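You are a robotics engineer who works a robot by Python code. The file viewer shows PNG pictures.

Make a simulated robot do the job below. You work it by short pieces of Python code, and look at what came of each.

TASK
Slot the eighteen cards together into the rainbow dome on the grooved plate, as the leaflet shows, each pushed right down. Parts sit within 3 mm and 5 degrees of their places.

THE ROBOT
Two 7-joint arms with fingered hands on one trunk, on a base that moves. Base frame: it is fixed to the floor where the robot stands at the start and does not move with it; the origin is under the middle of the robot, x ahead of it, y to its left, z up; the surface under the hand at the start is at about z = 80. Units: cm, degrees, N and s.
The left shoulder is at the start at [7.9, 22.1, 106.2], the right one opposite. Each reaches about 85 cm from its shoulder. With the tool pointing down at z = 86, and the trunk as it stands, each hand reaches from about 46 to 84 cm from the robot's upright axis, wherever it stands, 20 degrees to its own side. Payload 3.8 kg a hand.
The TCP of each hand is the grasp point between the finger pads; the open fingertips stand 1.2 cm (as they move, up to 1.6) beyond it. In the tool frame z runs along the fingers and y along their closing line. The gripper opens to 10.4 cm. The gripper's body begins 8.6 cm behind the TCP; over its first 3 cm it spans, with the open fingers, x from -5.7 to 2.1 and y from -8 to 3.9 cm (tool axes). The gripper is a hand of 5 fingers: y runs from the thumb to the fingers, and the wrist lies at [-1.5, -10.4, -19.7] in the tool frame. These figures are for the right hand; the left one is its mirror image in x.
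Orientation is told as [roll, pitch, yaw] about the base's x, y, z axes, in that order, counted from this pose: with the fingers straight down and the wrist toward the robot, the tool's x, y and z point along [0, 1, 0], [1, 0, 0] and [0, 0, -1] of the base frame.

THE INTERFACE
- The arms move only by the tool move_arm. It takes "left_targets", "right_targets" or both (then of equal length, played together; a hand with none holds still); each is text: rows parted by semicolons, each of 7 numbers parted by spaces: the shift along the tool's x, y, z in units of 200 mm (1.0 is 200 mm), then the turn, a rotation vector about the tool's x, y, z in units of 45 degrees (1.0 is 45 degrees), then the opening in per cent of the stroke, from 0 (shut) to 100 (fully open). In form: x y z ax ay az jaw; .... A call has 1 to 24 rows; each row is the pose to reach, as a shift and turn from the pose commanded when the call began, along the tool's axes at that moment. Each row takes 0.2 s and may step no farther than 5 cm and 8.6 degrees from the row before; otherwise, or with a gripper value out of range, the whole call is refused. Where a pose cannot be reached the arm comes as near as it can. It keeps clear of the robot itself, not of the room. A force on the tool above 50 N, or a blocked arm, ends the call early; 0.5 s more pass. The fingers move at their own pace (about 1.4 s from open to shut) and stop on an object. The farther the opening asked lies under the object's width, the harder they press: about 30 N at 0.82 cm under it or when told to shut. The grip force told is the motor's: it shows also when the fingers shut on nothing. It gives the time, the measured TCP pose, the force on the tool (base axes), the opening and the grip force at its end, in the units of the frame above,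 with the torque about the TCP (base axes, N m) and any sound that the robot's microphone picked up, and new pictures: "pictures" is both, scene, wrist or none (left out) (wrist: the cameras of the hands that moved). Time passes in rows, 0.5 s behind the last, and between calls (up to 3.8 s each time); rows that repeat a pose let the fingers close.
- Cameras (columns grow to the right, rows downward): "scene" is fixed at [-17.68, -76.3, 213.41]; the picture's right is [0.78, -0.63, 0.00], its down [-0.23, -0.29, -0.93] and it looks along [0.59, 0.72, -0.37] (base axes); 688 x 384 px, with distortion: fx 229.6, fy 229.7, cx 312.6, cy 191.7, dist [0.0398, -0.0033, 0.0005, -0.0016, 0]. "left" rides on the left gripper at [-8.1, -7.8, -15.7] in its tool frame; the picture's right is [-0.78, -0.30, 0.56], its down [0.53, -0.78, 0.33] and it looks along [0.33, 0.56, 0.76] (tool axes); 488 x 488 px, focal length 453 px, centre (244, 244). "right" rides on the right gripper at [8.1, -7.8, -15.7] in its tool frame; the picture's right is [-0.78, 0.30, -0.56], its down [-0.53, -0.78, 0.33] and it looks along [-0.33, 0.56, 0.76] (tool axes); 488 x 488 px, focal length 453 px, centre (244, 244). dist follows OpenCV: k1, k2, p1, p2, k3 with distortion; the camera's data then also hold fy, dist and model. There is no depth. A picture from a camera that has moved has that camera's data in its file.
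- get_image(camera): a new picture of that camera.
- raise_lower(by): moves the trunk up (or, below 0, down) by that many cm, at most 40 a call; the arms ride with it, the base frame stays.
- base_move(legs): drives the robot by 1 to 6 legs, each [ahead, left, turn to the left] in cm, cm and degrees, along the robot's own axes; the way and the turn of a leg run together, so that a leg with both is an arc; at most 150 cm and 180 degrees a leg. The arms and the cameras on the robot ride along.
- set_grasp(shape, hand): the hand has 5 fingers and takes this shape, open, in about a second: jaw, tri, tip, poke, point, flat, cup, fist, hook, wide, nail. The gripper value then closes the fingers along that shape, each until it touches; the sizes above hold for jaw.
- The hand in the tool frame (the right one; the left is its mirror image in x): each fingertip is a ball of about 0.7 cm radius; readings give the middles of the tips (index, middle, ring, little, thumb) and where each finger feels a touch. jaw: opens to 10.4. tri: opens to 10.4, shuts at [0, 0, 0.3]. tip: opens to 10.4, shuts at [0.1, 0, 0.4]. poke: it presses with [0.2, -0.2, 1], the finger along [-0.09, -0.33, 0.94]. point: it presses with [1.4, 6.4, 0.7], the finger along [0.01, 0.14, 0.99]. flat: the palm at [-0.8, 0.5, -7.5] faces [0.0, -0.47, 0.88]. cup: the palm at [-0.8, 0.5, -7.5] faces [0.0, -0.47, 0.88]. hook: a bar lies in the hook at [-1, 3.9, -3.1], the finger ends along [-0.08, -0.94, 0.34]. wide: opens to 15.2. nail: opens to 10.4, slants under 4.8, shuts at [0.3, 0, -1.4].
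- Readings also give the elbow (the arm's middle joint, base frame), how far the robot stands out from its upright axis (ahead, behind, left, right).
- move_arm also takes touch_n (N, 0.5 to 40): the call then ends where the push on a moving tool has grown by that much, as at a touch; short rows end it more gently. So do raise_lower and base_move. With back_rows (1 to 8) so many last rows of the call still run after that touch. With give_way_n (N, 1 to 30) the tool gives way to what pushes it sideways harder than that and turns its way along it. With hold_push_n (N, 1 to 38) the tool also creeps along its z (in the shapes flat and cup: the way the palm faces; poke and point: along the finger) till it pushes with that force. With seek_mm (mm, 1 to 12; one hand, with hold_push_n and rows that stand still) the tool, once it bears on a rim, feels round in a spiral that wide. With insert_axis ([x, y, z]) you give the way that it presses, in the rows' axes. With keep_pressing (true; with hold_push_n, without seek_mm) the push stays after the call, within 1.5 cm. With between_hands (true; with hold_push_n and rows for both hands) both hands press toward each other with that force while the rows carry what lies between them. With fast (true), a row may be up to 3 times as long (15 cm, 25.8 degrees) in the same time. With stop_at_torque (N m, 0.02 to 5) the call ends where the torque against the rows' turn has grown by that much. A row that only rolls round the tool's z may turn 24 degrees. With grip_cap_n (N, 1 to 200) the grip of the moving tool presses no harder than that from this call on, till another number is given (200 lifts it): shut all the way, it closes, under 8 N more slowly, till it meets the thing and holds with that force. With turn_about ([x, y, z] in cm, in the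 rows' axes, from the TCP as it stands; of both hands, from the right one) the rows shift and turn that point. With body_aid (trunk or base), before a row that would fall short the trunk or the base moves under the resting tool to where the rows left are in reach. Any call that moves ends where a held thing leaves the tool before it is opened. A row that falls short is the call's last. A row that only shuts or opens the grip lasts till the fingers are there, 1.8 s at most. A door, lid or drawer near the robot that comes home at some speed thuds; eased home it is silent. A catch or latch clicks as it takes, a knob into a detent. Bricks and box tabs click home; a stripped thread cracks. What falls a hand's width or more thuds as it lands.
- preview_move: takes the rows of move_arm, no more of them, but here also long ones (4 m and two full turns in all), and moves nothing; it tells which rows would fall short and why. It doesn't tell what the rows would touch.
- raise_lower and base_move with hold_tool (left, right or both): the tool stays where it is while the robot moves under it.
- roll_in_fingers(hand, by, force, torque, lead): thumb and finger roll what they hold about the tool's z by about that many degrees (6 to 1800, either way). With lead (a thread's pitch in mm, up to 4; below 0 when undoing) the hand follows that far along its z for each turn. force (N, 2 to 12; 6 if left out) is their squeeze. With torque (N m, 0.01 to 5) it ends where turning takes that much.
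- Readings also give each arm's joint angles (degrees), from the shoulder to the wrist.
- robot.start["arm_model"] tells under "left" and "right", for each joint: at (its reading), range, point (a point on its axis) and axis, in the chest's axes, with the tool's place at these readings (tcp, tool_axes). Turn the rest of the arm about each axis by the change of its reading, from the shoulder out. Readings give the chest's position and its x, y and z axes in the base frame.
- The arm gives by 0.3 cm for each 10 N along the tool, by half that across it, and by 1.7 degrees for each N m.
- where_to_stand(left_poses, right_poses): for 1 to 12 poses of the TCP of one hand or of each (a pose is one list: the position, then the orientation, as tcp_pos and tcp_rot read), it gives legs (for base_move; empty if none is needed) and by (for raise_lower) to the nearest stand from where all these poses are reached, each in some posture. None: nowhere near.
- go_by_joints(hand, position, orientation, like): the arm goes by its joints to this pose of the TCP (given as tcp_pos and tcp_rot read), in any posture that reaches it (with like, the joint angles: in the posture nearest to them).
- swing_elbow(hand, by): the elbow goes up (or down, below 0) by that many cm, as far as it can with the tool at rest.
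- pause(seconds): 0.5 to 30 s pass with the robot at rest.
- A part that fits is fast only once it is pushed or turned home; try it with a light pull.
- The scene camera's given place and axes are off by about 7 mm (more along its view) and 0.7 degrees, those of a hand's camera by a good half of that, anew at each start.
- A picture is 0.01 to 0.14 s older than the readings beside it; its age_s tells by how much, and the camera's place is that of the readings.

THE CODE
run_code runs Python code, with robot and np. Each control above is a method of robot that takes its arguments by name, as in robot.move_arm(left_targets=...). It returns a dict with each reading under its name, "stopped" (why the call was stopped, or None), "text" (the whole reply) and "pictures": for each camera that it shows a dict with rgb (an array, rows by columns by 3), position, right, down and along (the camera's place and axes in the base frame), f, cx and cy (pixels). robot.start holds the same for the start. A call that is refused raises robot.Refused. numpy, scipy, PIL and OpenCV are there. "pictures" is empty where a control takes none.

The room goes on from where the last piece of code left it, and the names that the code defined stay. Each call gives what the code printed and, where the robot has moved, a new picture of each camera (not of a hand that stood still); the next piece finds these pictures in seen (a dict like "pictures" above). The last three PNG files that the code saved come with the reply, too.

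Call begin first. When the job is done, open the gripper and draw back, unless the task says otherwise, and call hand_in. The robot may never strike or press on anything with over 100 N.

Request:
begin()

```text
The code runs in /workdir/runs/start0.
time_s: 0.0
left_tcp_pos: [47.37, 30.94, 107.9]
left_tcp_rot: [0.0, 0.1, 0.0]
left_contact_force: [-1.0, -0.7, -0.8]
left_moment: [0.03, -0.01, -0.02]
left_finger_gap: 10.35
left_grasp_force: 0.1
left_shape: jaw
left_fingertips: [[-0.6, 5.8, 0.4], [1.05, 5.87, 0.43], [2.79, 5.97, 0.02], [4.26, 5.73, -1.92], [0.05, -5.87, 0.18]]
left_joint angles: [75.4, 57.9, -13.0, 117.2, 68.9, -115.2, 33.0]
left_elbow: [23.26, 46.34, 100.99]
right_tcp_pos: [51.12, -3.31, 105.99]
right_tcp_rot: [0.0, 0.0, 0.0]
right_contact_force: [-0.2, -0.6, -0.1]
right_moment: [0.01, 0.02, -0.01]
right_finger_gap: 10.37
right_grasp_force: 0.1
right_shape: jaw
right_fingertips: [[0.56, 5.79, 0.31], [-1.12, 5.91, 0.39], [-2.8, 5.93, -0.06], [-4.31, 5.72, -1.87], [-0.03, -5.91, 0.23]]
right_joint angles: [105.8, 25.6, -58.3, 106.9, -117.7, 111.0, -112.9]
right_elbow: [35.15, -32.59, 108.64]
trunk travel left (down, up): [-15.0, 30.6]
robot x, y, heading: [-0.27, 0.18, 0.0]
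stands out: [58.7, 31.6, 54.5, 39.5]
chest position: [4.24, 0.06, 107.21]
chest axes: [[0.97, 0.0, -0.243], [0.0, 1.0, -0.0001], [0.243, 0.0001, 0.97]]
at 0 s; pictures: scene, right, left
```

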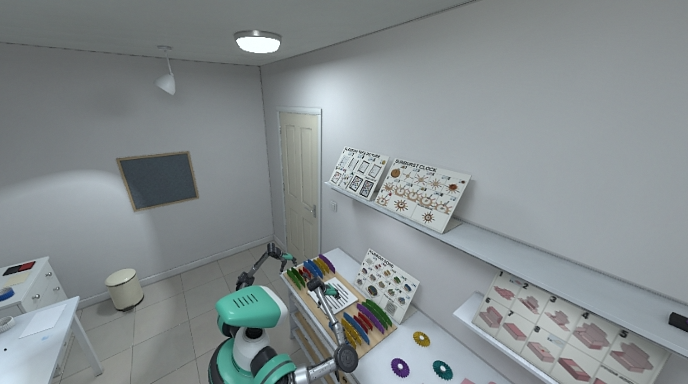

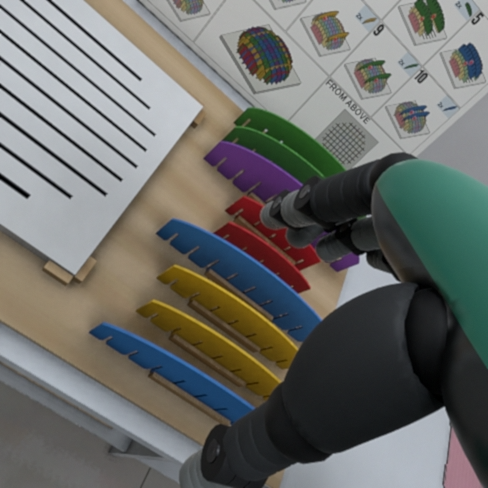

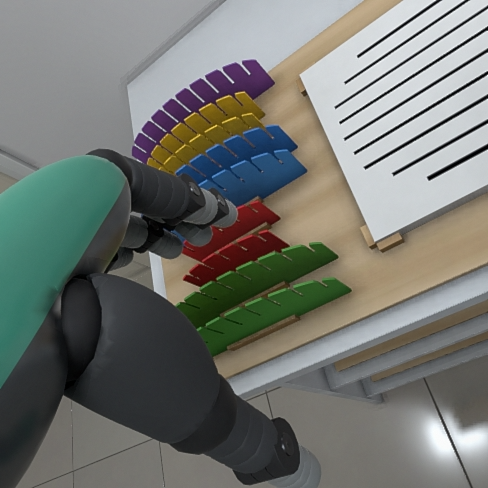

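```python
import cv2, json, time
from PIL import Image
print(robot.start.keys())
for k,v in robot.start.items():
    if k not in('pictures','text'): print(k, v)
P=robot.start['pictures']
for k,p in P.items():
    print(k,{a:b for a,b in p.items() if a!='rgb'})
im=Image.fromarray(P['scene']['rgb']).crop((250,220,470,384)).resize((1320,984),Image.LANCZOS); im.save('s.png')
Image.fromarray(P['right']['rgb']).resize((1220,1220),Image.LANCZOS).save('r.png')
Image.fromarray(P['left']['rgb']).resize((1220,1220),Image.LANCZOS).save('l.png')
```

```text
dict_keys(['stopped', 'text', 'time_s', 'left_tcp_pos', 'left_tcp_rot', 'left_contact_force', 'left_moment', 'left_finger_gap', 'left_grasp_force', 'left_shape', 'left_fingertips', 'left_joint angles', 'left_elbow', 'right_tcp_pos', 'right_tcp_rot', 'right_contact_force', 'right_moment', 'right_finger_gap', 'right_grasp_force', 'right_shape', 'right_fingertips', 'right_joint angles', 'right_elbow', 'trunk travel left (down, up)', 'robot x, y, heading', 'stands out', 'chest position', 'chest axes', 'pictures', 'arm_model'])
stopped None
time_s 0.0
left_tcp_pos [47.37, 30.94, 107.9]
left_tcp_rot [0.0, 0.1, 0.0]
left_contact_force [-1.0, -0.7, -0.8]
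left_moment [0.03, -0.01, -0.02]
left_finger_gap 10.35
left_grasp_force 0.1
left_shape jaw
left_fingertips [[-0.6, 5.8, 0.4], [1.05, 5.87, 0.43], [2.79, 5.97, 0.02], [4.26, 5.73, -1.92], [0.05, -5.87, 0.18]]
left_joint angles [75.4, 57.9, -13.0, 117.2, 68.9, -115.2, 33.0]
left_elbow [23.26, 46.34, 100.99]
right_tcp_pos [51.12, -3.31, 105.99]
right_tcp_rot [0.0, 0.0, 0.0]
right_contact_force [-0.2, -0.6, -0.1]
right_moment [0.01, 0.02, -0.01]
right_finger_gap 10.37
right_grasp_force 0.1
right_shape jaw
right_fingertips [[0.56, 5.79, 0.31], [-1.12, 5.91, 0.39], [-2.8, 5.93, -0.06], [-4.31, 5.72, -1.87], [-0.03, -5.91, 0.23]]
right_joint angles [105.8, 25.6, -58.3, 106.9, -117.7, 111.0, -112.9]
right_elbow [35.15, -32.59, 108.64]
trunk travel left (down, up) [-15.0, 30.6]
robot x, y, heading [-0.27, 0.18, 0.0]
stands out [58.7, 31.6, 54.5, 39.5]
chest position [4.24, 0.06, 107.21]
chest axes [[0.97, 0.0, -0.243], [0.0, 1.0, -0.0001], [0.243, 0.0001, 0.97]]
arm_model {'left': {'at': [75.44, 57.93, -12.96, 117.19, 68.92, -115.17, 33.01], 'range': [[-66.0, 170.0], [-23.0, 147.0], [-147.0, 147.0], [2.0, 144.0], [-164.0, 164.0], [-115.0, 115.0], [-172.0, 172.0]], 'point': [[3.96, 15.2, 0.02], [3.96, 22.1, 0.02], [8.46, 29.53, -1.15], [20.24, 46.5, -1.22], [23.7, 43.39, 8.64], [26.97, 32.39, 27.76], [31.25, 32.39, 24.31]], 'axis': [[0.0, -1.0, -0.0001], [0.2511, -0.0001, 0.968], [-0.514, -0.8474, 0.1332], [0.7431, -0.5174, -0.4244], [-0.1464, 0.4932, -0.8575], [-0.342, -0.8386, -0.424], [-0.7779, -0.0004, 0.6284]], 'slides': [False, False, False, False, False, False, False], 'tcp': [41.89, 30.9, 11.17], 'tool_axes': [[-0.0003, 1.0, 0.0003], [0.97, 0.0003, 0.243], [0.243, 0.0003, -0.97]]}, 'right': {'at': [105.78, 25.64, -58.31, 106.89, -117.75, 110.99, -112.94], 'range': [[-66.0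, 170.0], [-23.0, 147.0], [-147.0, 147.0], [2.0, 144.0], [-164.0, 164.0], [-115.0, 115.0], [-172.0, 172.0]], 'point': [[3.96, -15.22, 0.02], [3.96, -22.12, 0.02], [11.56, -25.91, 2.17], [29.92, -32.49, 8.98], [32.03, -24.03, 15.53], [30.92, -4.86, 26.86], [35.2, -4.85, 23.41]], 'axis': [[0.0, -1.0, -0.0001], [0.2723, 0.0001, -0.9622], [0.8674, -0.4328, 0.2455], [-0.4504, -0.4736, 0.7568], [-0.0499, 0.8597, 0.5083], [-0.5792, 0.3897, -0.716], [0.7775, 0.0003, -0.6289]], 'slides': [False, False, False, False, False, False, False], 'tcp': [45.83, -3.35, 10.26], 'tool_axes': [[-0.0002, 1.0, 0.0001], [0.9702, 0.0002, 0.2425], [0.2425, 0.0002, -0.9702]]}}
scene {'position': array([-17.68, -76.3 , 213.41]), 'right': array([ 0.7755, -0.6313,  0.    ]), 'down': array([-0.2341, -0.2875, -0.9287]), 'along': array([ 0.5863,  0.7203, -0.3708]), 'f': 229.6, 'cx': 312.6, 'cy': 191.7, 'fy': 229.7, 'dist': array([ 0.0398, -0.0033,  0.0005, -0.0016,  0.    ]), 'model': 'radial', 'age_s': 0.061}
right {'position': array([ 43.24,   4.63, 121.55]), 'right': array([ 0.2976, -0.7761,  0.5559]), 'down': array([-0.7775, -0.5349, -0.3306]), 'along': array([ 0.554 , -0.3339, -0.7626]), 'f': 452.7, 'cx': 244.0, 'cy': 244.0, 'age_s': 0.034}
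left {'position': array([ 39.58,  22.77, 123.59]), 'right': array([-0.2968, -0.7759, -0.5567]), 'down': array([-0.7768,  0.5353, -0.3318]), 'along': array([ 0.5555,  0.334 , -0.7615]), 'f': 452.7, 'cx': 244.0, 'cy': 244.0, 'age_s': 0.028}
at 0 s; pictures: s.png, r.png, l.png
```

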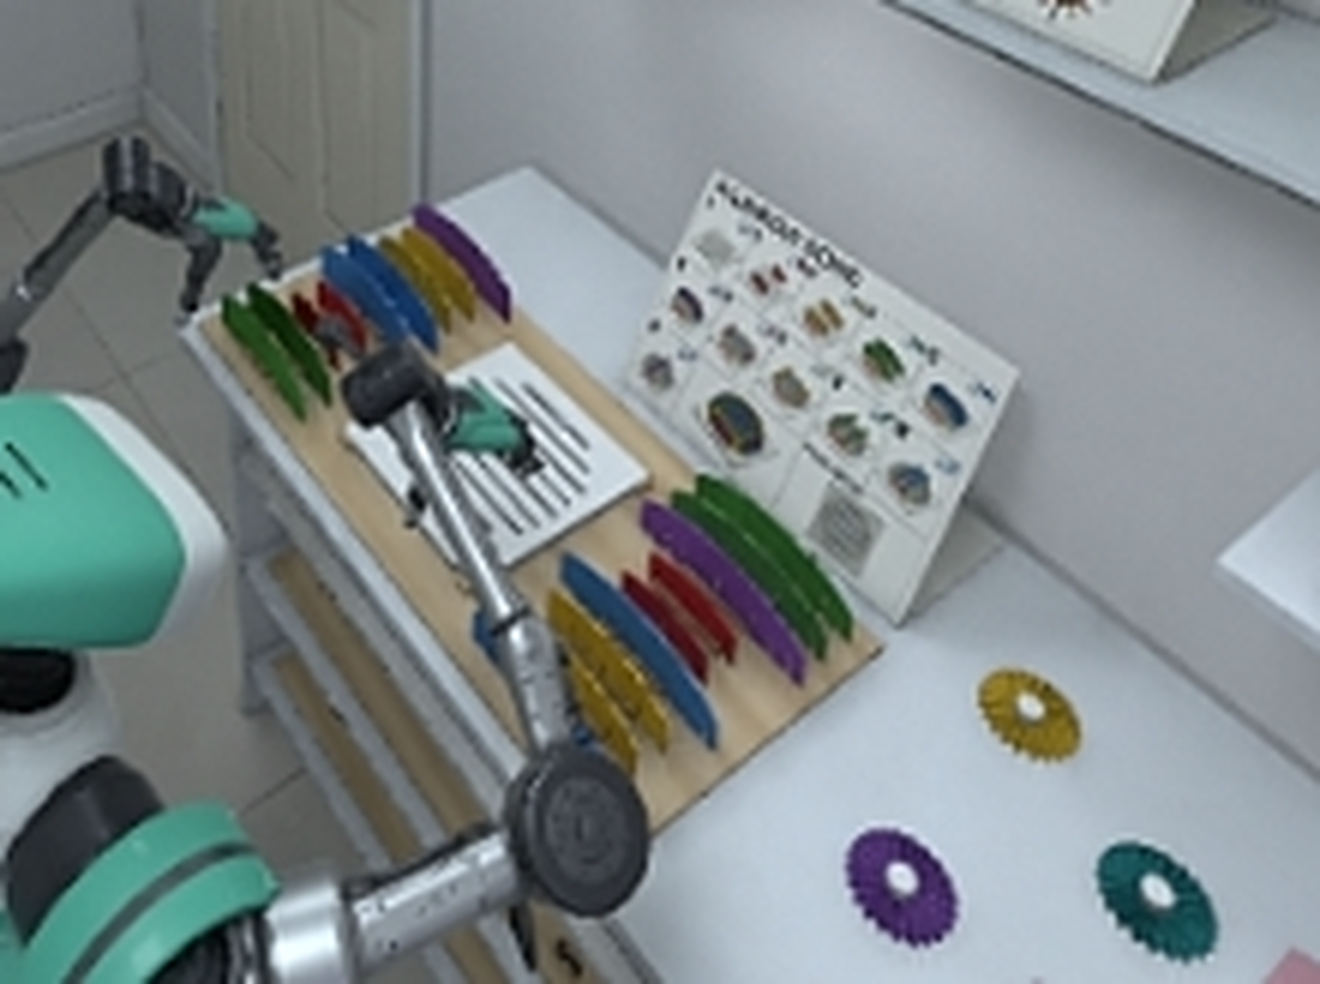

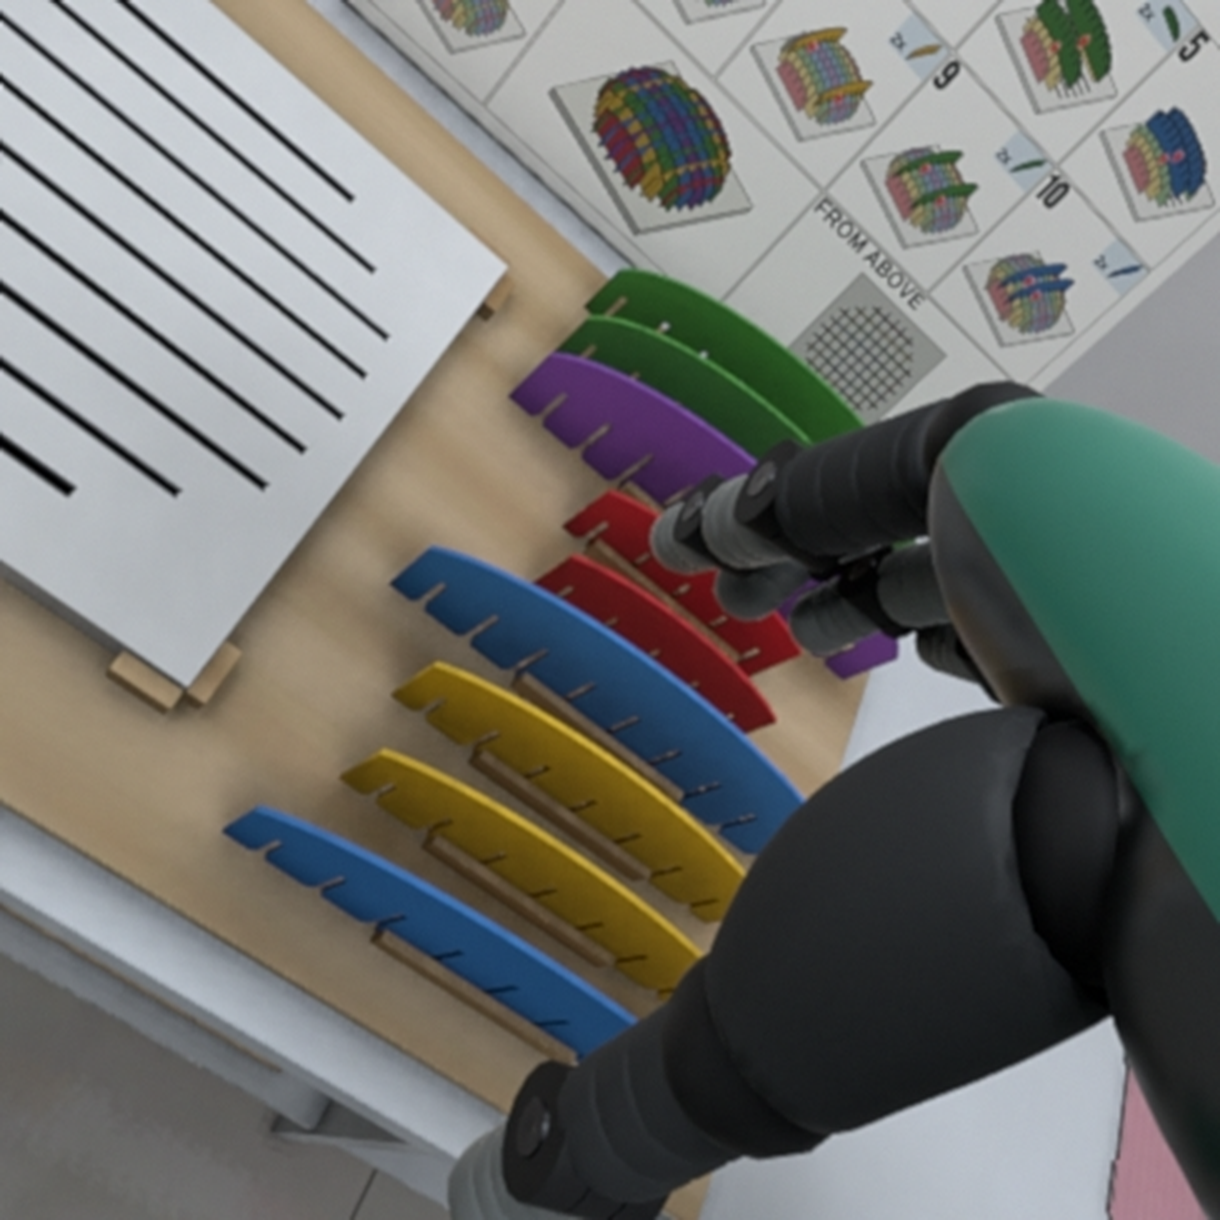

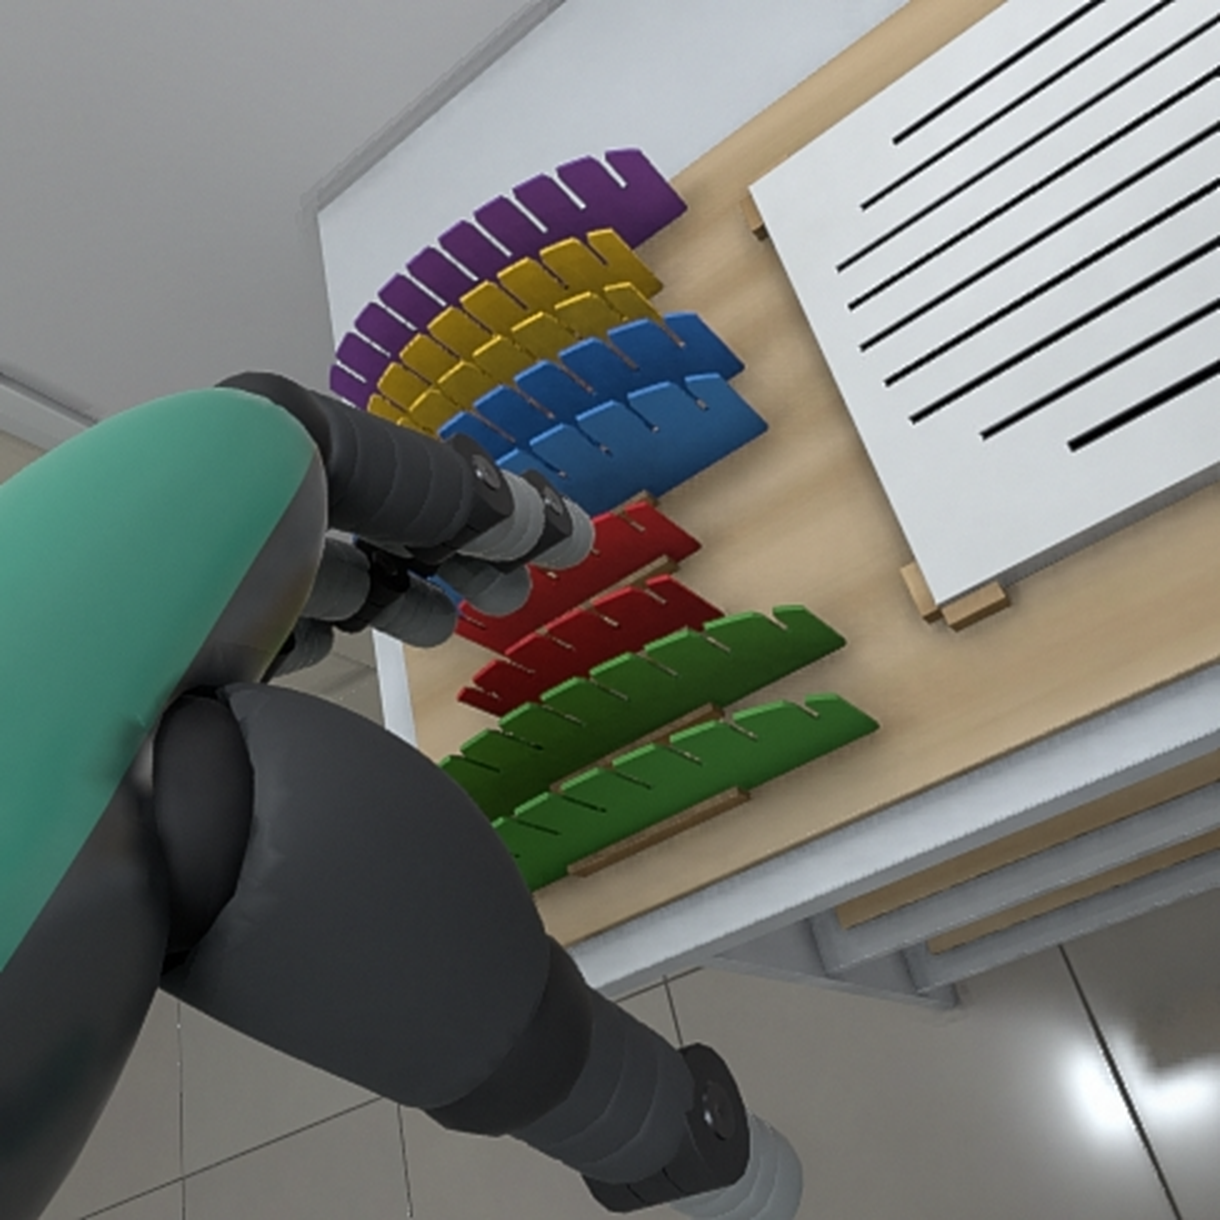

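```python
from scipy.spatial.transform import Rotation as Rot
import pickle
R0=np.array([[0,1,0],[1,0,0],[0,0,-1.]]).T
def rpy2R(rpy): return Rot.from_euler('xyz',rpy,degrees=True).as_matrix()@R0
def R2rpy(R): return Rot.from_matrix(R@R0.T).as_euler('xyz',degrees=True)
def ray(p,u,v):
    d=p['along']+p['right']*(u-p['cx'])/p['f']+p['down']*(v-p['cy'])/p['f']
    return d/np.linalg.norm(d)
def onz(p,u,v,z):
    d=ray(p,u,v); return p['position']+d*(z-p['position'][2])/d[2]
def proj(p,X):
    X=np.atleast_2d(X)-p['position']
    z=X@p['along']
    return np.stack([p['cx']+p['f']*(X@p['right'])/z,p['cy']+p['f']*(X@p['down'])/z],-1)
np.set_printoptions(precision=2,suppress=True,linewidth=160)
r,l=P['right'],P['left']
for z in (80,82):
    print('z',z)
    for n,p,pts in (('r',r,[(188,685),(507,268),(72,492),(352,200)]),('l',l,[(940,605),(749,188),(1070,447),(895,142)])):
        for u,v in pts: print(n,onz(p,u/2.5,v/2.5,z))
print('cards')
for u,v in [(222,830),(340,777),(392,693),(390,583),(563,526),(510,397),(585,307),(838,678),(758,675),(620,250),(720,330)]: print(onz(r,u/2.5,v/2.5,80.3))
for u,v in [(880,725),(847,640),(702,543),(768,427),(745,370),(662,288),(688,207)]: print(onz(l,u/2.5,v/2.5,80.3))
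```

```text
z 80
r [59.64  1.28 80.  ]
r [87.62 -1.29 80.  ]
r [63.91  8.43 80.  ]
r [84.7   6.62 80.  ]
l [61.9  27.75 80.  ]
l [89.5  25.18 80.  ]
l [64.93 20.06 80.  ]
l [85.31 18.05 80.  ]
z 82
r [58.85  1.44 82.  ]
r [85.48 -1.   82.  ]
r [62.91  8.25 82.  ]
r [82.7   6.52 82.  ]
l [60.88 27.52 82.  ]
l [87.21 25.07 82.  ]
l [63.77 20.18 82.  ]
l [83.21 18.27 82.  ]
cards
[55.44 -2.34 80.3 ]
[59.33 -5.32 80.3 ]
[63.53 -5.69 80.3 ]
[67.85 -3.51 80.3 ]
[75.72 -9.57 80.3 ]
[80.34 -4.43 80.3 ]
[88.65 -5.8  80.3 ]
[ 78.14 -27.51  80.3 ]
[ 75.14 -22.49  80.3 ]
[94.06 -6.16 80.3 ]
[ 94.26 -13.6   80.3 ]
[58.51 32.25 80.3 ]
[62.66 31.83 80.3 ]
[71.33 35.93 80.3 ]
[74.83 30.44 80.3 ]
[78.71 30.08 80.3 ]
[87.26 31.9  80.3 ]
[91.12 28.48 80.3 ]
at 0 s; pictures: none, as the robot has not moved
```

```python
S={'last':robot.start}
LOG=[]
PICS=[]
def upd(res):
    S['last']=res
    for k,v in res.items():
        if k not in ('pictures','text'): S[k]=v
    return res
upd(robot.start)
def pose(h): return np.array(S[h+'_tcp_pos'],float), rpy2R(S[h+'_tcp_rot'])
GRIP={'left':100,'right':100}
def mkrows(h,way,step=3.0,astep=6.0,grip=None,hold=0):
    p0,Rs=pose(h); rows=[]; pc,Rc=p0,Rs
    g=GRIP[h] if grip is None else grip
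    for (p,R) in way:
        p=np.array(p,float)
        rv=Rot.from_matrix(Rc.T@R).as_rotvec()
        n=int(max(1,np.ceil(np.linalg.norm(p-pc)/step),np.ceil(np.degrees(np.linalg.norm(rv))/astep)))
        for i in range(1,n+1):
            pi=pc+(p-pc)*i/n; Ri=Rc@Rot.from_rotvec(rv*i/n).as_matrix()
            rows.append(list(Rs.T@(pi-p0)/20)+list(np.degrees(Rot.from_matrix(Rs.T@Ri).as_rotvec())/45)+[g])
        pc,Rc=p,R
    rows+= [rows[-1]]*hold
    return rows
def fmt(rows): return '; '.join(' '.join('%.5f'%x for x in r) for r in rows)
def st(h):
    print(h,'pos',S[h+'_tcp_pos'],'rot',S[h+'_tcp_rot'],'F',S[h+'_contact_force'],'M',S[h+'_moment'],'gap',S[h+'_finger_gap'],'gf',S[h+'_grasp_force'],'stop',S.get('stopped'))
def goto(h,p,R=None,grip=None,step=3.0,astep=6.0,hold=0,quiet=False,**kw):
    if R is None: R=pose(h)[1]
    if np.shape(R)==(3,): R=rpy2R(R)
    if grip is not None: GRIP[h]=grip
    for it in range(6):
        rows=mkrows(h,[(p,R)],step,astep,hold=hold)
        last=len(rows)<=24
        res=upd(robot.move_arm(**{h+'_targets':fmt(rows[:24])},**kw))
        if last or res['stopped']: break
    if not quiet: st(h)
    return res
def preview(h,p,R):
    if np.shape(R)==(3,): R=rpy2R(R)
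    rows=mkrows(h,[(p,R)],8,15)
    return robot.preview_move(**{h+'_targets':fmt(rows[:24])})['text']
# camera in tool
CAM={}
for h in('left','right'):
    p,R=pose(h); c=P[h]
    CAM[h]=(R.T@(c['position']-p), R.T@np.stack([c['right'],c['down'],c['along']],1))
    print(h,CAM[h])
def campose(h,cpos,look,Rref=R0,roll=0):
    t,Rc=CAM[h]; a0=Rref@Rc[:,2]; d=np.array(look,float)-cpos; d/=np.linalg.norm(d)
    ax=np.cross(a0,d); ang=np.arctan2(np.linalg.norm(ax),a0@d)
    R=Rot.from_rotvec(d*np.radians(roll)).as_matrix()@Rot.from_rotvec(ax/np.linalg.norm(ax)*ang).as_matrix()@Rref
    return np.array(cpos)-R@t,R
def snap(h,name=None,scale=2.5):
    res=robot.get_image(camera=h)
    p=res['pictures'][h]; p=dict(p); p['hand']=h
    if h!='scene':
        p['tcp']=pose(h); p['base']=S['robot x, y, heading']; p['tips']=S[h+'_fingertips']
    PICS.append(p)
    if name:
        im=Image.fromarray(p['rgb']); im.resize((int(im.width*scale),int(im.height*scale)),Image.LANCZOS).save(name+'.png')
    print('pic',len(PICS)-1)
    return p
p,R=campose('right',np.array([66,3,118.]),[100,3,93])
print(p,R2rpy(R)); print(preview('right',p,R))
res=robot.get_image(camera='right'); print(res.keys(), res['text'])
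```

```text
left (array([ -8.17,  -7.82, -15.68]), array([[-0.78,  0.54,  0.33],
       [-0.3 , -0.78,  0.56],
       [ 0.56,  0.33,  0.76]]))
right (array([  7.94,  -7.88, -15.56]), array([[-0.78, -0.53, -0.33],
       [ 0.3 , -0.78,  0.55],
       [-0.56,  0.33,  0.76]]))
[ 79.63   1.12 104.66] [  9.53 -18.32  14.59]
every row is in reach
right fingertips at the last pose, as now bent (base frame): [[84.8, 3.1, 106.3], [85.4, 1.6, 105.9], [85.8, -0.1, 106.0], [85.6, -2.0, 107.5], [74.2, -0.3, 102.6]]
dict_keys(['stopped', 'text', 'taken', 'pictures']) taken
at 0 s; pictures: scene
```

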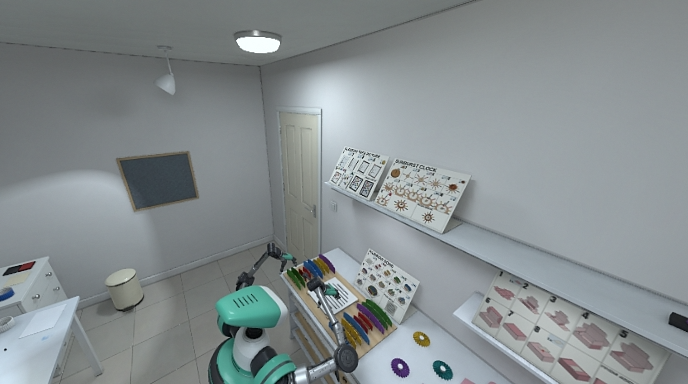

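```python
p,R=campose('right',np.array([62,0,120.]),[100,-3,90])
print(p,R2rpy(R))
goto('right',p,R)
snap('right','a')
```

```text
[ 75.05  -3.05 106.3 ] [  7.72 -15.88  12.38]
right pos [74.91, -3.29, 106.35] rot [7.7, -15.6, 12.4] F [0.0, -0.7, 0.2] M [-0.01, 0.04, 0.03] gap 10.36 gf 0.0 stop None
pic 0
at 2 s; pictures: scene, right, a.png
```

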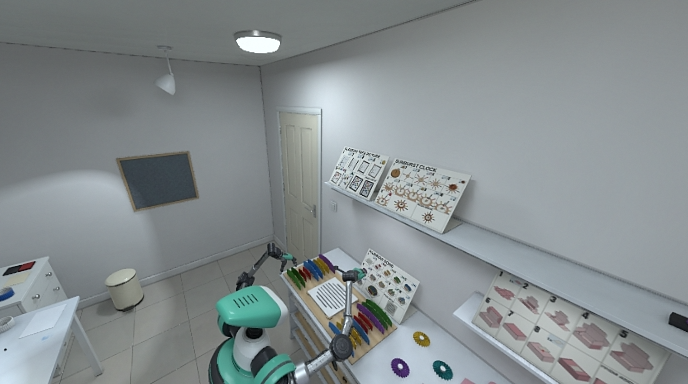

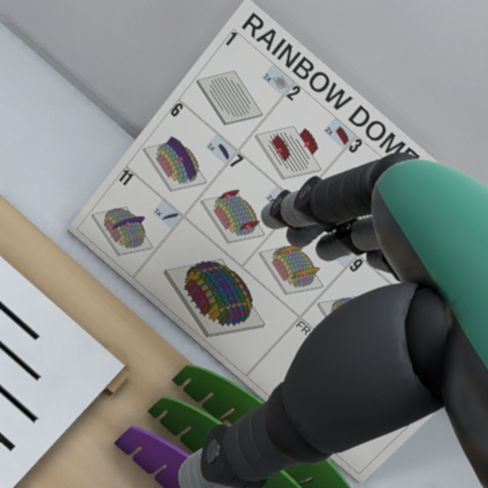

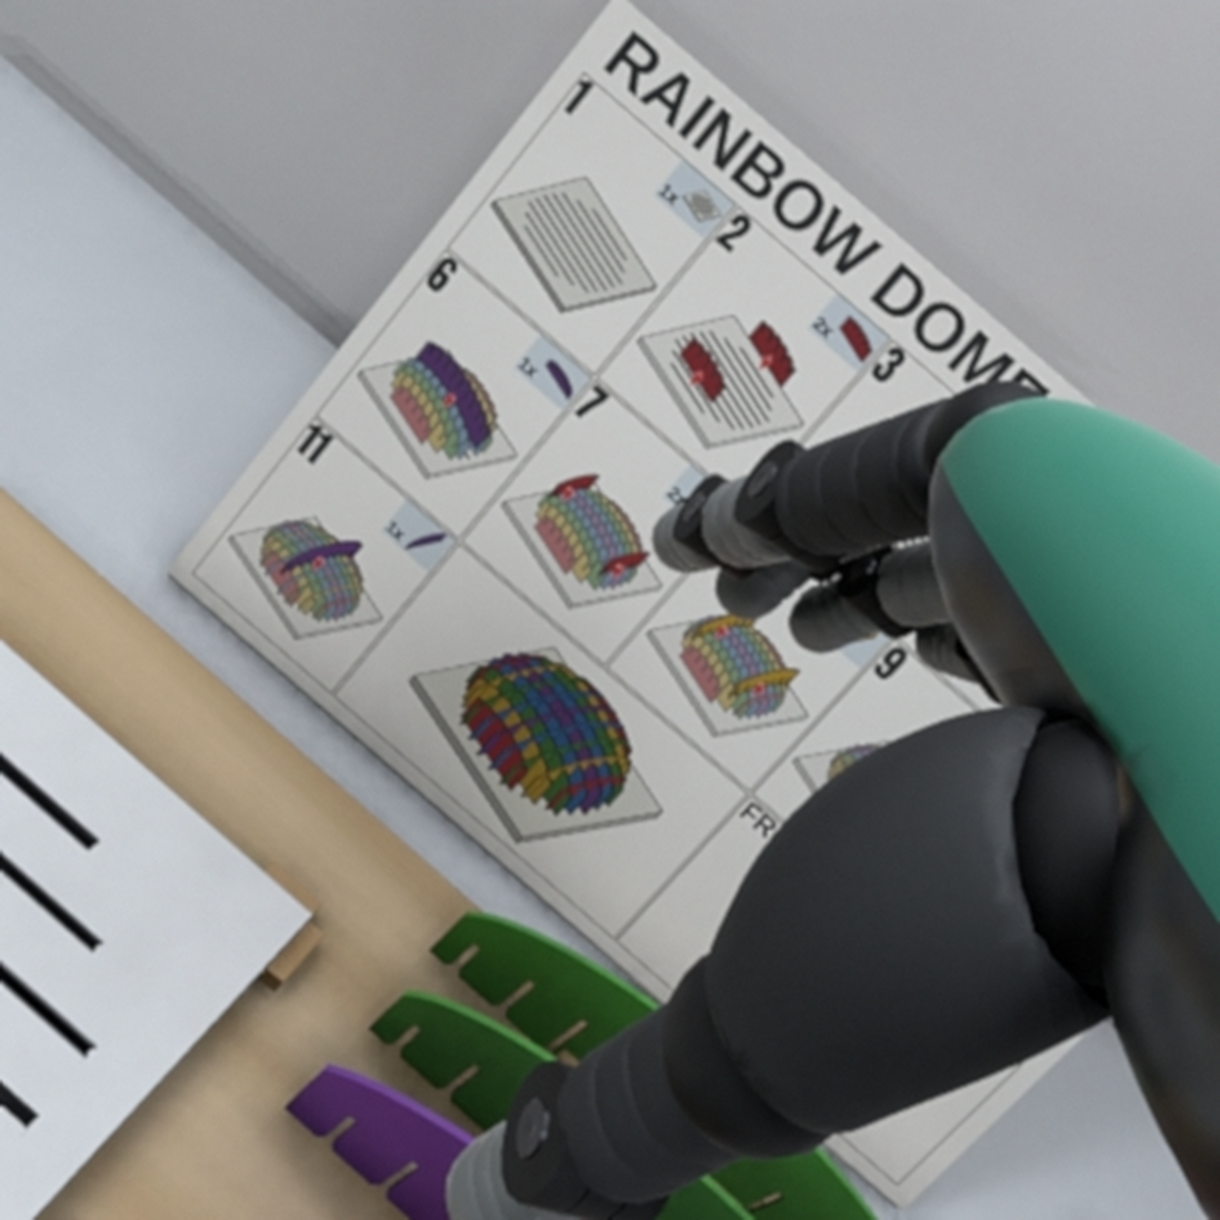

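```python
p0=PICS[0]
print(onz(p0,170/2.5,575/2.5,80),onz(p0,903/2.5,1205/2.5,80))
p,R=campose('right',np.array([64,-16,120.]),[100,-23,90])
goto('right',p,R)
snap('right','a')
```

```text
[95.25 13.26 80.  ] [ 91.84 -29.57  80.  ]
right pos [76.46, -20.19, 106.25] rot [4.7, -13.7, 9.5] F [-0.6, 0.0, -0.9] M [0.04, 0.0, -0.02] gap 10.36 gf 0.1 stop None
pic 1
at 4 s; pictures: scene, right, a.png
```

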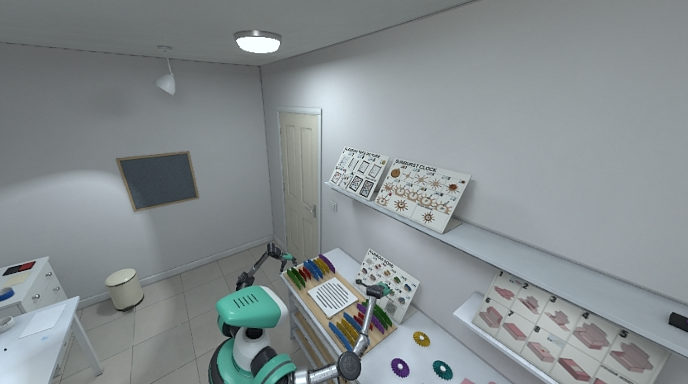

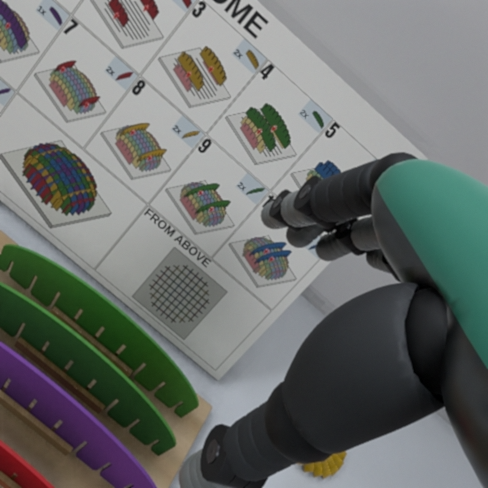

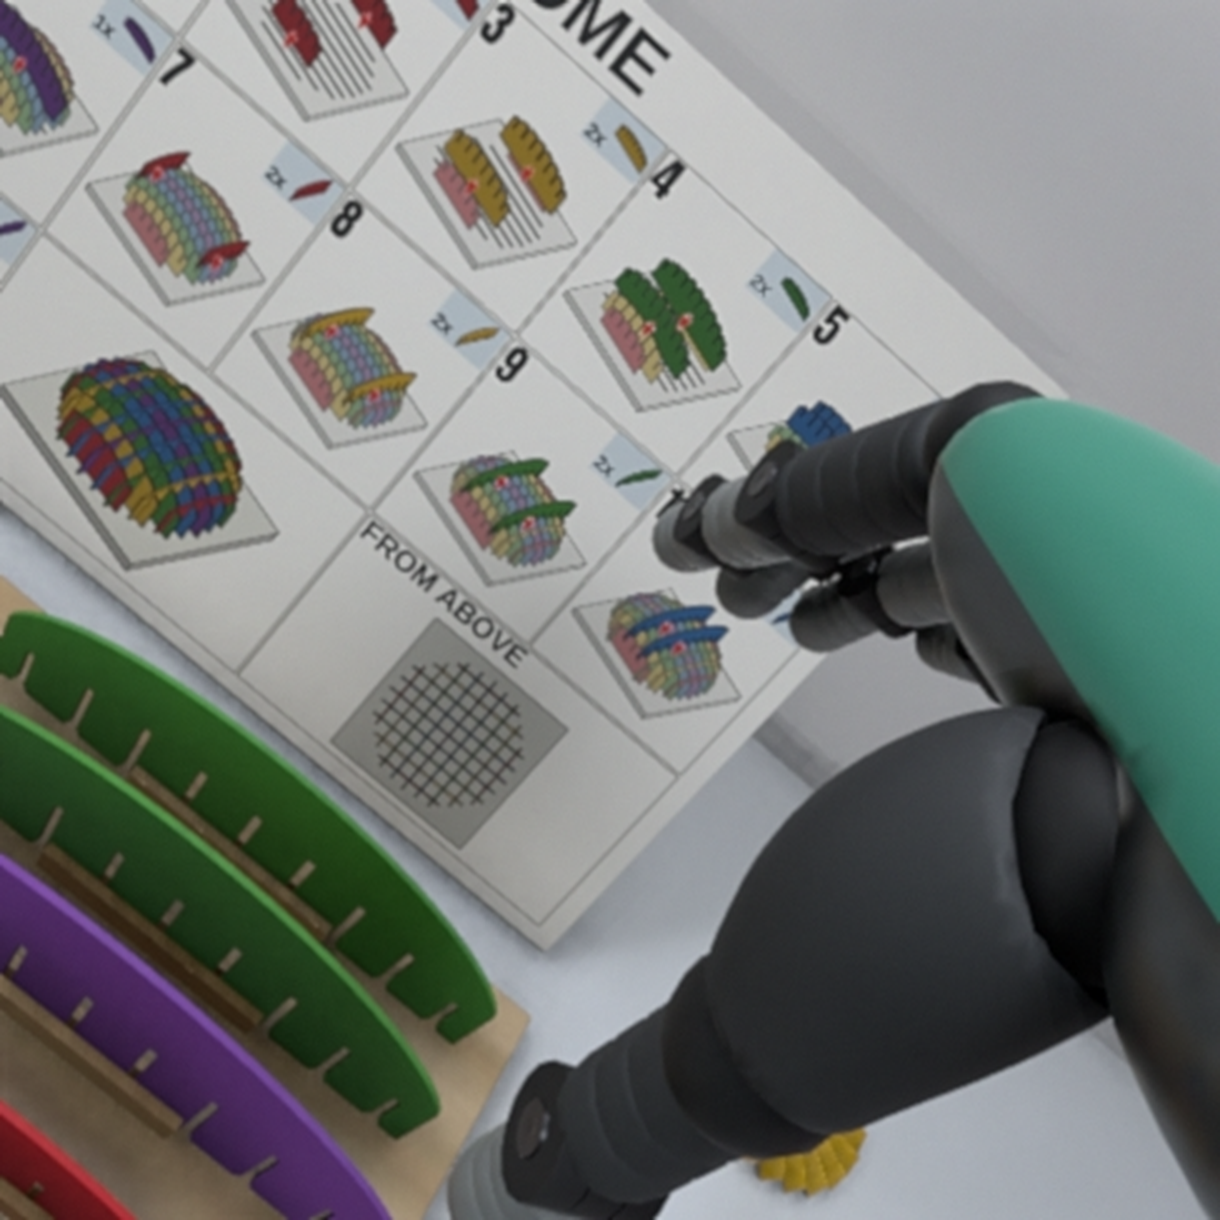

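```python
lp=[[59,43,85,0,0,-5],[92,40,86,0,0,-5],[63,14,85,0,0,-5],[83,12,85,0,0,-5],[92,40,98,0,0,-5],[59,43,98,0,0,-5]]
rp=[[55,-14,85,0,0,-5],[88,-17,85,0,0,-5],[74,23,86,0,0,85],[72,3,86,0,0,85],[74,23,98,0,0,85],[88,-17,98,0,0,-5]]
print(robot.where_to_stand(left_poses=lp,right_poses=rp))
for p in PICS:
    t,R=p['tcp']; print(R.T@(p['position']-t), p['position'], p['base'])
print(S['stands out'],S['chest position'],S['chest axes'])
# table front edge
for u,v in [(0,890),(440,1170)]: print(onz(P['right'],u/2.5,v/2.5,79))
for u,v in [(600,990),(1219,680)]: print(onz(P['left'],u/2.5,v/2.5,79))
```

```text
{'stopped': None, 'text': 'legs: None\nby: None', 'legs': None, 'by': None, 'pictures': {}}
[  8.26  -7.91 -15.67] [ 61.79   0.06 120.25] [-0.27, 0.18, 0.0]
[  8.    -7.94 -15.51] [ 63.98 -15.48 120.02] [-0.27, 0.18, 0.0]
[83.8, 31.6, 54.5, 42.8] [4.1, 0.08, 107.08] [[0.9695, 0.0, -0.2449], [0.0, 1.0, -0.0002], [0.2449, 0.0002, 0.9695]]
[50.72  2.85 79.  ]
[ 48.49 -15.68  79.  ]
[54.85 49.51 79.  ]
[53.92 20.69 79.  ]
at 4 s; pictures: scene
```

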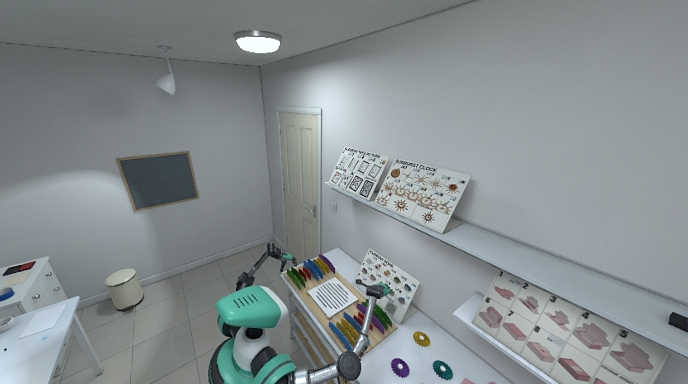

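```python
def wts(**k):
    r=robot.where_to_stand(**k); return r['legs'],r['by']
print('L all',wts(left_poses=lp))
print('R all',wts(right_poses=rp))
for q in lp: print('L',q,wts(left_poses=[q]))
for q in rp: print('R',q,wts(right_poses=[q]))
for q in [[74,23,86,0,0,-95],[72,3,86,0,0,-95]]: print('L',q,wts(left_poses=[q]))
```

```text
L all ([[22.5, 7.5, 0.0], [0.0, 0.0, -30.0]], 20.0)
R all ([[22.5, 30.0, 0.0], [0.0, 0.0, 15.0]], 0.0)
L [59, 43, 85, 0, 0, -5] ([], 0.0)
L [92, 40, 86, 0, 0, -5] ([[22.5, 7.5, 0.0]], -10.0)
L [63, 14, 85, 0, 0, -5] ([], 0.0)
L [83, 12, 85, 0, 0, -5] ([[15.0, -7.5, 0.0]], 0.0)
L [92, 40, 98, 0, 0, -5] ([[22.5, 7.5, 0.0], [0.0, 0.0, -15.0]], 0.0)
L [59, 43, 98, 0, 0, -5] ([], 0.0)
R [55, -14, 85, 0, 0, -5] ([], 0.0)
R [88, -17, 85, 0, 0, -5] ([[22.5, 0.0, 0.0]], 0.0)
R [74, 23, 86, 0, 0, 85] ([[22.5, 15.0, 0.0]], 0.0)
R [72, 3, 86, 0, 0, 85] ([[15.0, 0.0, 0.0]], -10.0)
R [74, 23, 98, 0, 0, 85] ([[22.5, 15.0, 0.0]], 0.0)
R [88, -17, 98, 0, 0, -5] ([[22.5, 0.0, 0.0]], 0.0)
L [74, 23, 86, 0, 0, -95] ([[22.5, 0.0, 0.0]], 0.0)
L [72, 3, 86, 0, 0, -95] ([[15.0, 0.0, 0.0]], -10.0)
at 4 s; pictures: scene
```

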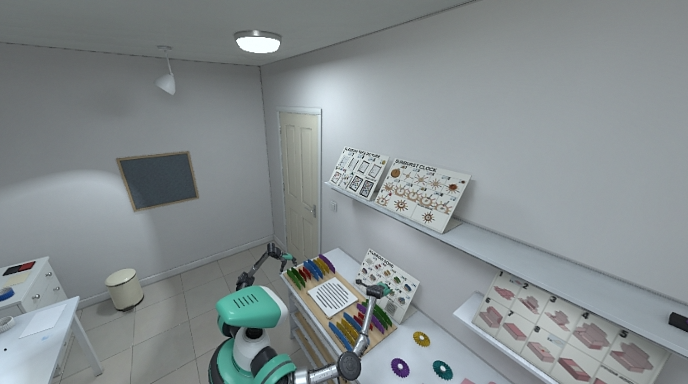

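```python
AM=robot.start['arm_model']
def fk_chest(h,q,links=False):
    m=AM[h]; R=np.eye(3); t=np.zeros(3); pts=[]; axs=[]
    for i in range(7):
        a=np.array(m['axis'][i]); a=a/np.linalg.norm(a); c=np.array(m['point'][i])
        pts.append(R@c+t); axs.append(R@a)
        Ri=Rot.from_rotvec(a*np.radians(q[i]-m['at'][i])).as_matrix()
        t=t+R@(c-Ri@c); R=R@Ri
    p=R@np.array(m['tcp'])+t; Rt=R@np.array(m['tool_axes']).T
    return (p,Rt,np.array(pts),np.array(axs)) if links else (p,Rt)
def chest(): return np.array(S['chest position']),np.array(S['chest axes']).T
def fk(h,q,ch=None):
    c,C=ch or chest(); p,R=fk_chest(h,q); return c+C@p,C@R
for h in('left','right'):
    p,R=fk(h,S[h+'_joint angles']); print(h,p,R2rpy(R),S[h+'_tcp_pos'],S[h+'_tcp_rot'],S[h+'_joint angles'])
def ik(h,p,R,q0,ch=None,iters=100,margin=2):
    c,C=ch or chest(); pt=C.T@(np.array(p)-c); Rt=C.T@R
    rg=np.array(AM[h]['range']); lo,hi=rg[:,0]+margin,rg[:,1]-margin; q=np.clip(np.array(q0,float),lo,hi); mid=(lo+hi)/2
    for it in range(iters):
        pp,RR,pts,axs=fk_chest(h,q,True)
        e=np.r_[pt-pp,20*Rot.from_matrix(Rt@RR.T).as_rotvec()]
        J=np.vstack([np.cross(axs,pp-pts).T,20*axs.T])
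        free=np.ones(7,bool)
        for k in range(3):
            Jf=J*free; Ji=Jf.T@np.linalg.inv(Jf@Jf.T+1.0*np.eye(6))
            dq=np.degrees(Ji@e)
            if it<iters-15: dq+=(np.eye(7)-Ji@Jf)@(-3*((q-mid)/(hi-mid))**3*free)
            bad=((q+dq>hi)&(q>=hi-1e-6))|((q+dq<lo)&(q<=lo+1e-6))
            if not (bad&free).any(): break
            free&=~bad
        dq*=min(1,15/max(1e-9,np.abs(dq).max())); q=np.clip(q+dq,lo,hi)
    return q,np.linalg.norm(e)
im=Image.fromarray(seen['scene']['rgb']).crop((190,264,350,384)).resize((1280,960),Image.LANCZOS); im.save('s.png')
```

```text
left [ 47.38  31.01 107.82] [0.03 0.07 0.04] [47.35, 30.98, 107.88] [0.0, 0.1, 0.0] [75.8, 57.9, -13.0, 117.1, 69.0, -115.4, 33.0]
right [ 76.37 -20.28 106.27] [  4.77 -13.79   9.37] [76.46, -20.19, 106.25] [4.7, -13.7, 9.5] [107.3, 32.1, -62.5, 58.8, -112.1, 65.8, -164.3]
at 4 s; pictures: s.png
```

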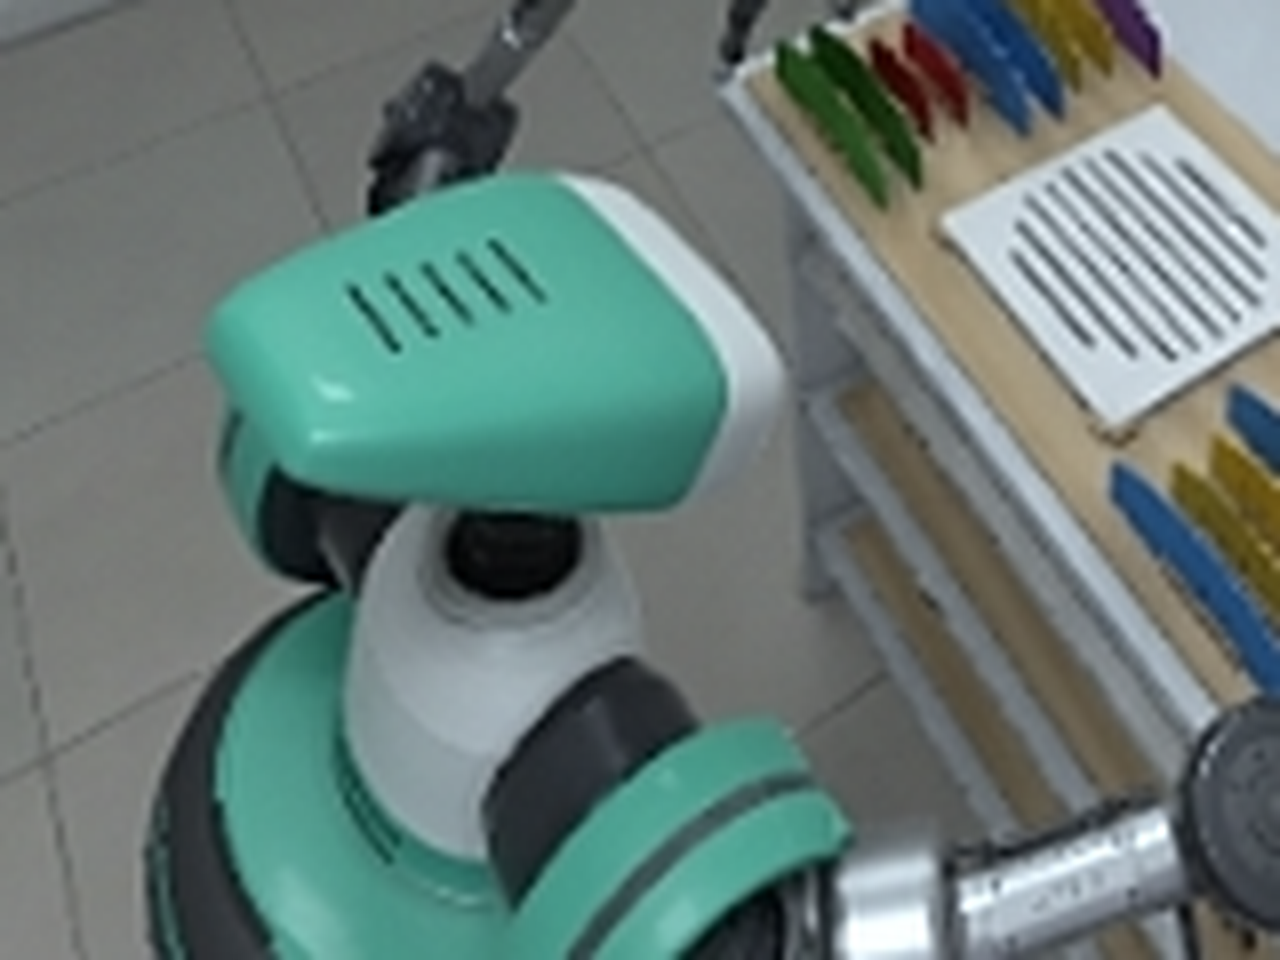

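```python
c0,C0=chest(); b0=np.array(S['robot x, y, heading'])
def chest_at(bx,by,hd,dz=0):
    Rz=Rot.from_euler('z',hd,degrees=True).as_matrix()
    return Rz@(c0-np.r_[b0[:2],0])+[bx,by,dz],Rz@C0
def feas(h,poses,ch):
    out=[]
    for q in poses:
        qq,e=ik(h,q[:3],rpy2R(q[3:]),AM[h]['at'],ch,iters=60)
        out.append((e,qq))
    return out
for b in [(15,12,-5),(15,20,-5),(15,25,-15),(15,15,-20),(15,12,10),(15,25,10),(15,0,-5)]:
    ch=chest_at(*b)
    print(b,'L',np.array([e for e,_ in feas('left',lp,ch)]),'R',np.array([e for e,_ in feas('right',rp,ch)]))
ch=chest_at(15,15,-5)
for h,pp in(('left',lp),('right',rp)):
    for q,(e,qq) in zip(pp,feas(h,pp,ch)): print(h,q,round(e,2),qq.round(0))
```

```text
(15, 12, -5) L [0. 0. 0. 0. 0. 0.] R [ 1.74  0.   13.69  9.72 17.71  0.  ]
(15, 20, -5) L [1.39 0.   0.   0.   0.   0.  ] R [ 0.    0.   12.51 11.46 16.75  0.  ]
(15, 25, -15) L [4.08 0.   0.   0.   0.   1.84] R [ 0.    1.8  21.45 12.81 22.68  2.67]
(15, 15, -20) L [2.49 0.   0.   0.   0.   0.56] R [ 0.    0.71 12.07  3.12 22.    1.44]
(15, 12, 10) L [0.   0.54 0.   0.   1.56 0.  ] R [ 5.14  0.    7.33  9.36 11.03  0.  ]
(15, 25, 10) L [0.   0.31 0.   2.42 1.42 0.  ] R [ 0.02  0.    8.19 14.18 10.66  0.  ]
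(15, 0, -5) L [0. 0. 0. 0. 0. 0.] R [ 0.94  0.   15.57 19.46 18.28  0.  ]
left [59, 43, 85, 0, 0, -5] 0.43 [-10.  57.  31. 142.  55. -83.  29.]
left [92, 40, 86, 0, 0, -5] 0.0 [ 80.  33. -39.  59.  45. -71.  10.]
left [63, 14, 85, 0, 0, -5] 0.0 [  76.   33.  -67.  125.   37. -102.   75.]
left [83, 12, 85, 0, 0, -5] 0.0 [ 82.  16. -60.  77.  35. -82.  49.]
left [92, 40, 98, 0, 0, -5] 0.0 [ 95.  31. -42.  53.  48. -81.   8.]
left [59, 43, 98, 0, 0, -5] 0.0 [  9.  73.  37. 138.  77. -95.  37.]
right [55, -14, 85, 0, 0, -5] 1.27 [  64.   90.  -52.  142. -120.   68. -122.]
right [88, -17, 85, 0, 0, -5] 0.0 [  99.   36.  -83.   58. -111.   57. -153.]
right [74, 23, 86, 0, 0, 85] 13.0 [ 132.   17. -124.   90.  -88.   22. -170.]
right [72, 3, 86, 0, 0, 85] 10.28 [ 145.   30. -145.  113. -100.    7. -170.]
right [74, 23, 98, 0, 0, 85] 17.53 [ 127.   28. -101.   88.  -84.   46. -170.]
right [88, -17, 98, 0, 0, -5] 0.0 [ 111.   32.  -80.   53. -107.   70. -159.]
at 4 s; pictures: none, as the robot has not moved
```

```python
rng=np.random.default_rng(0)
def multi(h,q,ch,n=14):
    rg=np.array(AM[h]['range']); sols=[]
    for i in range(n):
        q0=rng.uniform(rg[:,0],rg[:,1]); q0[:4]=np.array([70,40,-40,90])+rng.normal(0,25,4)
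        qq,e=ik(h,q[:3],rpy2R(q[3:]),q0,ch,iters=70)
        if e<0.1:
            m=np.minimum(qq-rg[:,0],rg[:,1]-qq).min()
            if not any(np.abs(qq-s).max()<25 for _,s in sols): sols.append((m,qq))
    return sorted(sols,key=lambda x:-x[0])
ch=chest_at(15,15,-5)
t0=time.time()
for q in [[55,-14,85,0,0,-5],[88,-17,85,0,0,-5],[74,23,86,0,0,85],[72,3,86,0,0,85],[74,23,98,0,0,85],[74,23,86,0,0,-95],[72,3,86,0,0,-95],[74,23,98,0,0,-95]]:
    print(q)
    for m,s in multi('right',q,ch): print('   ',round(m),s.round(0))
print(time.time()-t0)
```

```text
[55, -14, 85, 0, 0, -5]
[88, -17, 85, 0, 0, -5]
    56 [ 99.  35. -82.  58.  68. -58.  27.]
    43 [ 79.  26. -38.  58.  38. -72.  15.]
    20 [ 103.   36.  -90.   58. -107.   55. -152.]
[74, 23, 86, 0, 0, 85]
    27 [ 95.   4. -75.  58. -82.  68. 139.]
    25 [ 90.   2. -65.  58.  88. -73. -41.]
[72, 3, 86, 0, 0, 85]
    46 [105.  37. -91.  80. -60.  65. 126.]
    41 [ 91.  35. -71.  80. 105. -74. -50.]
    34 [ 83.  32. -59.  80. -84.  81. 131.]
    2 [-62. 145.  68.  80. -44.  57. 119.]
[74, 23, 98, 0, 0, 85]
    25 [ 123.    2. -102.   53.  -42.   65.  134.]
    24 [109.   1. -74.  53. -73.  76. 141.]
    21 [101.  -2. -59.  52.  91. -84. -38.]
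[74, 23, 86, 0, 0, -95]
[72, 3, 86, 0, 0, -95]
    11 [ 123.    4. -119.   69.   98. -104.  147.]
    6 [ 118.    6. -111.   69.  -89.  109.  -33.]
[74, 23, 98, 0, 0, -95]
2.3118553161621094
at 4 s; pictures: none, as the robot has not moved
```

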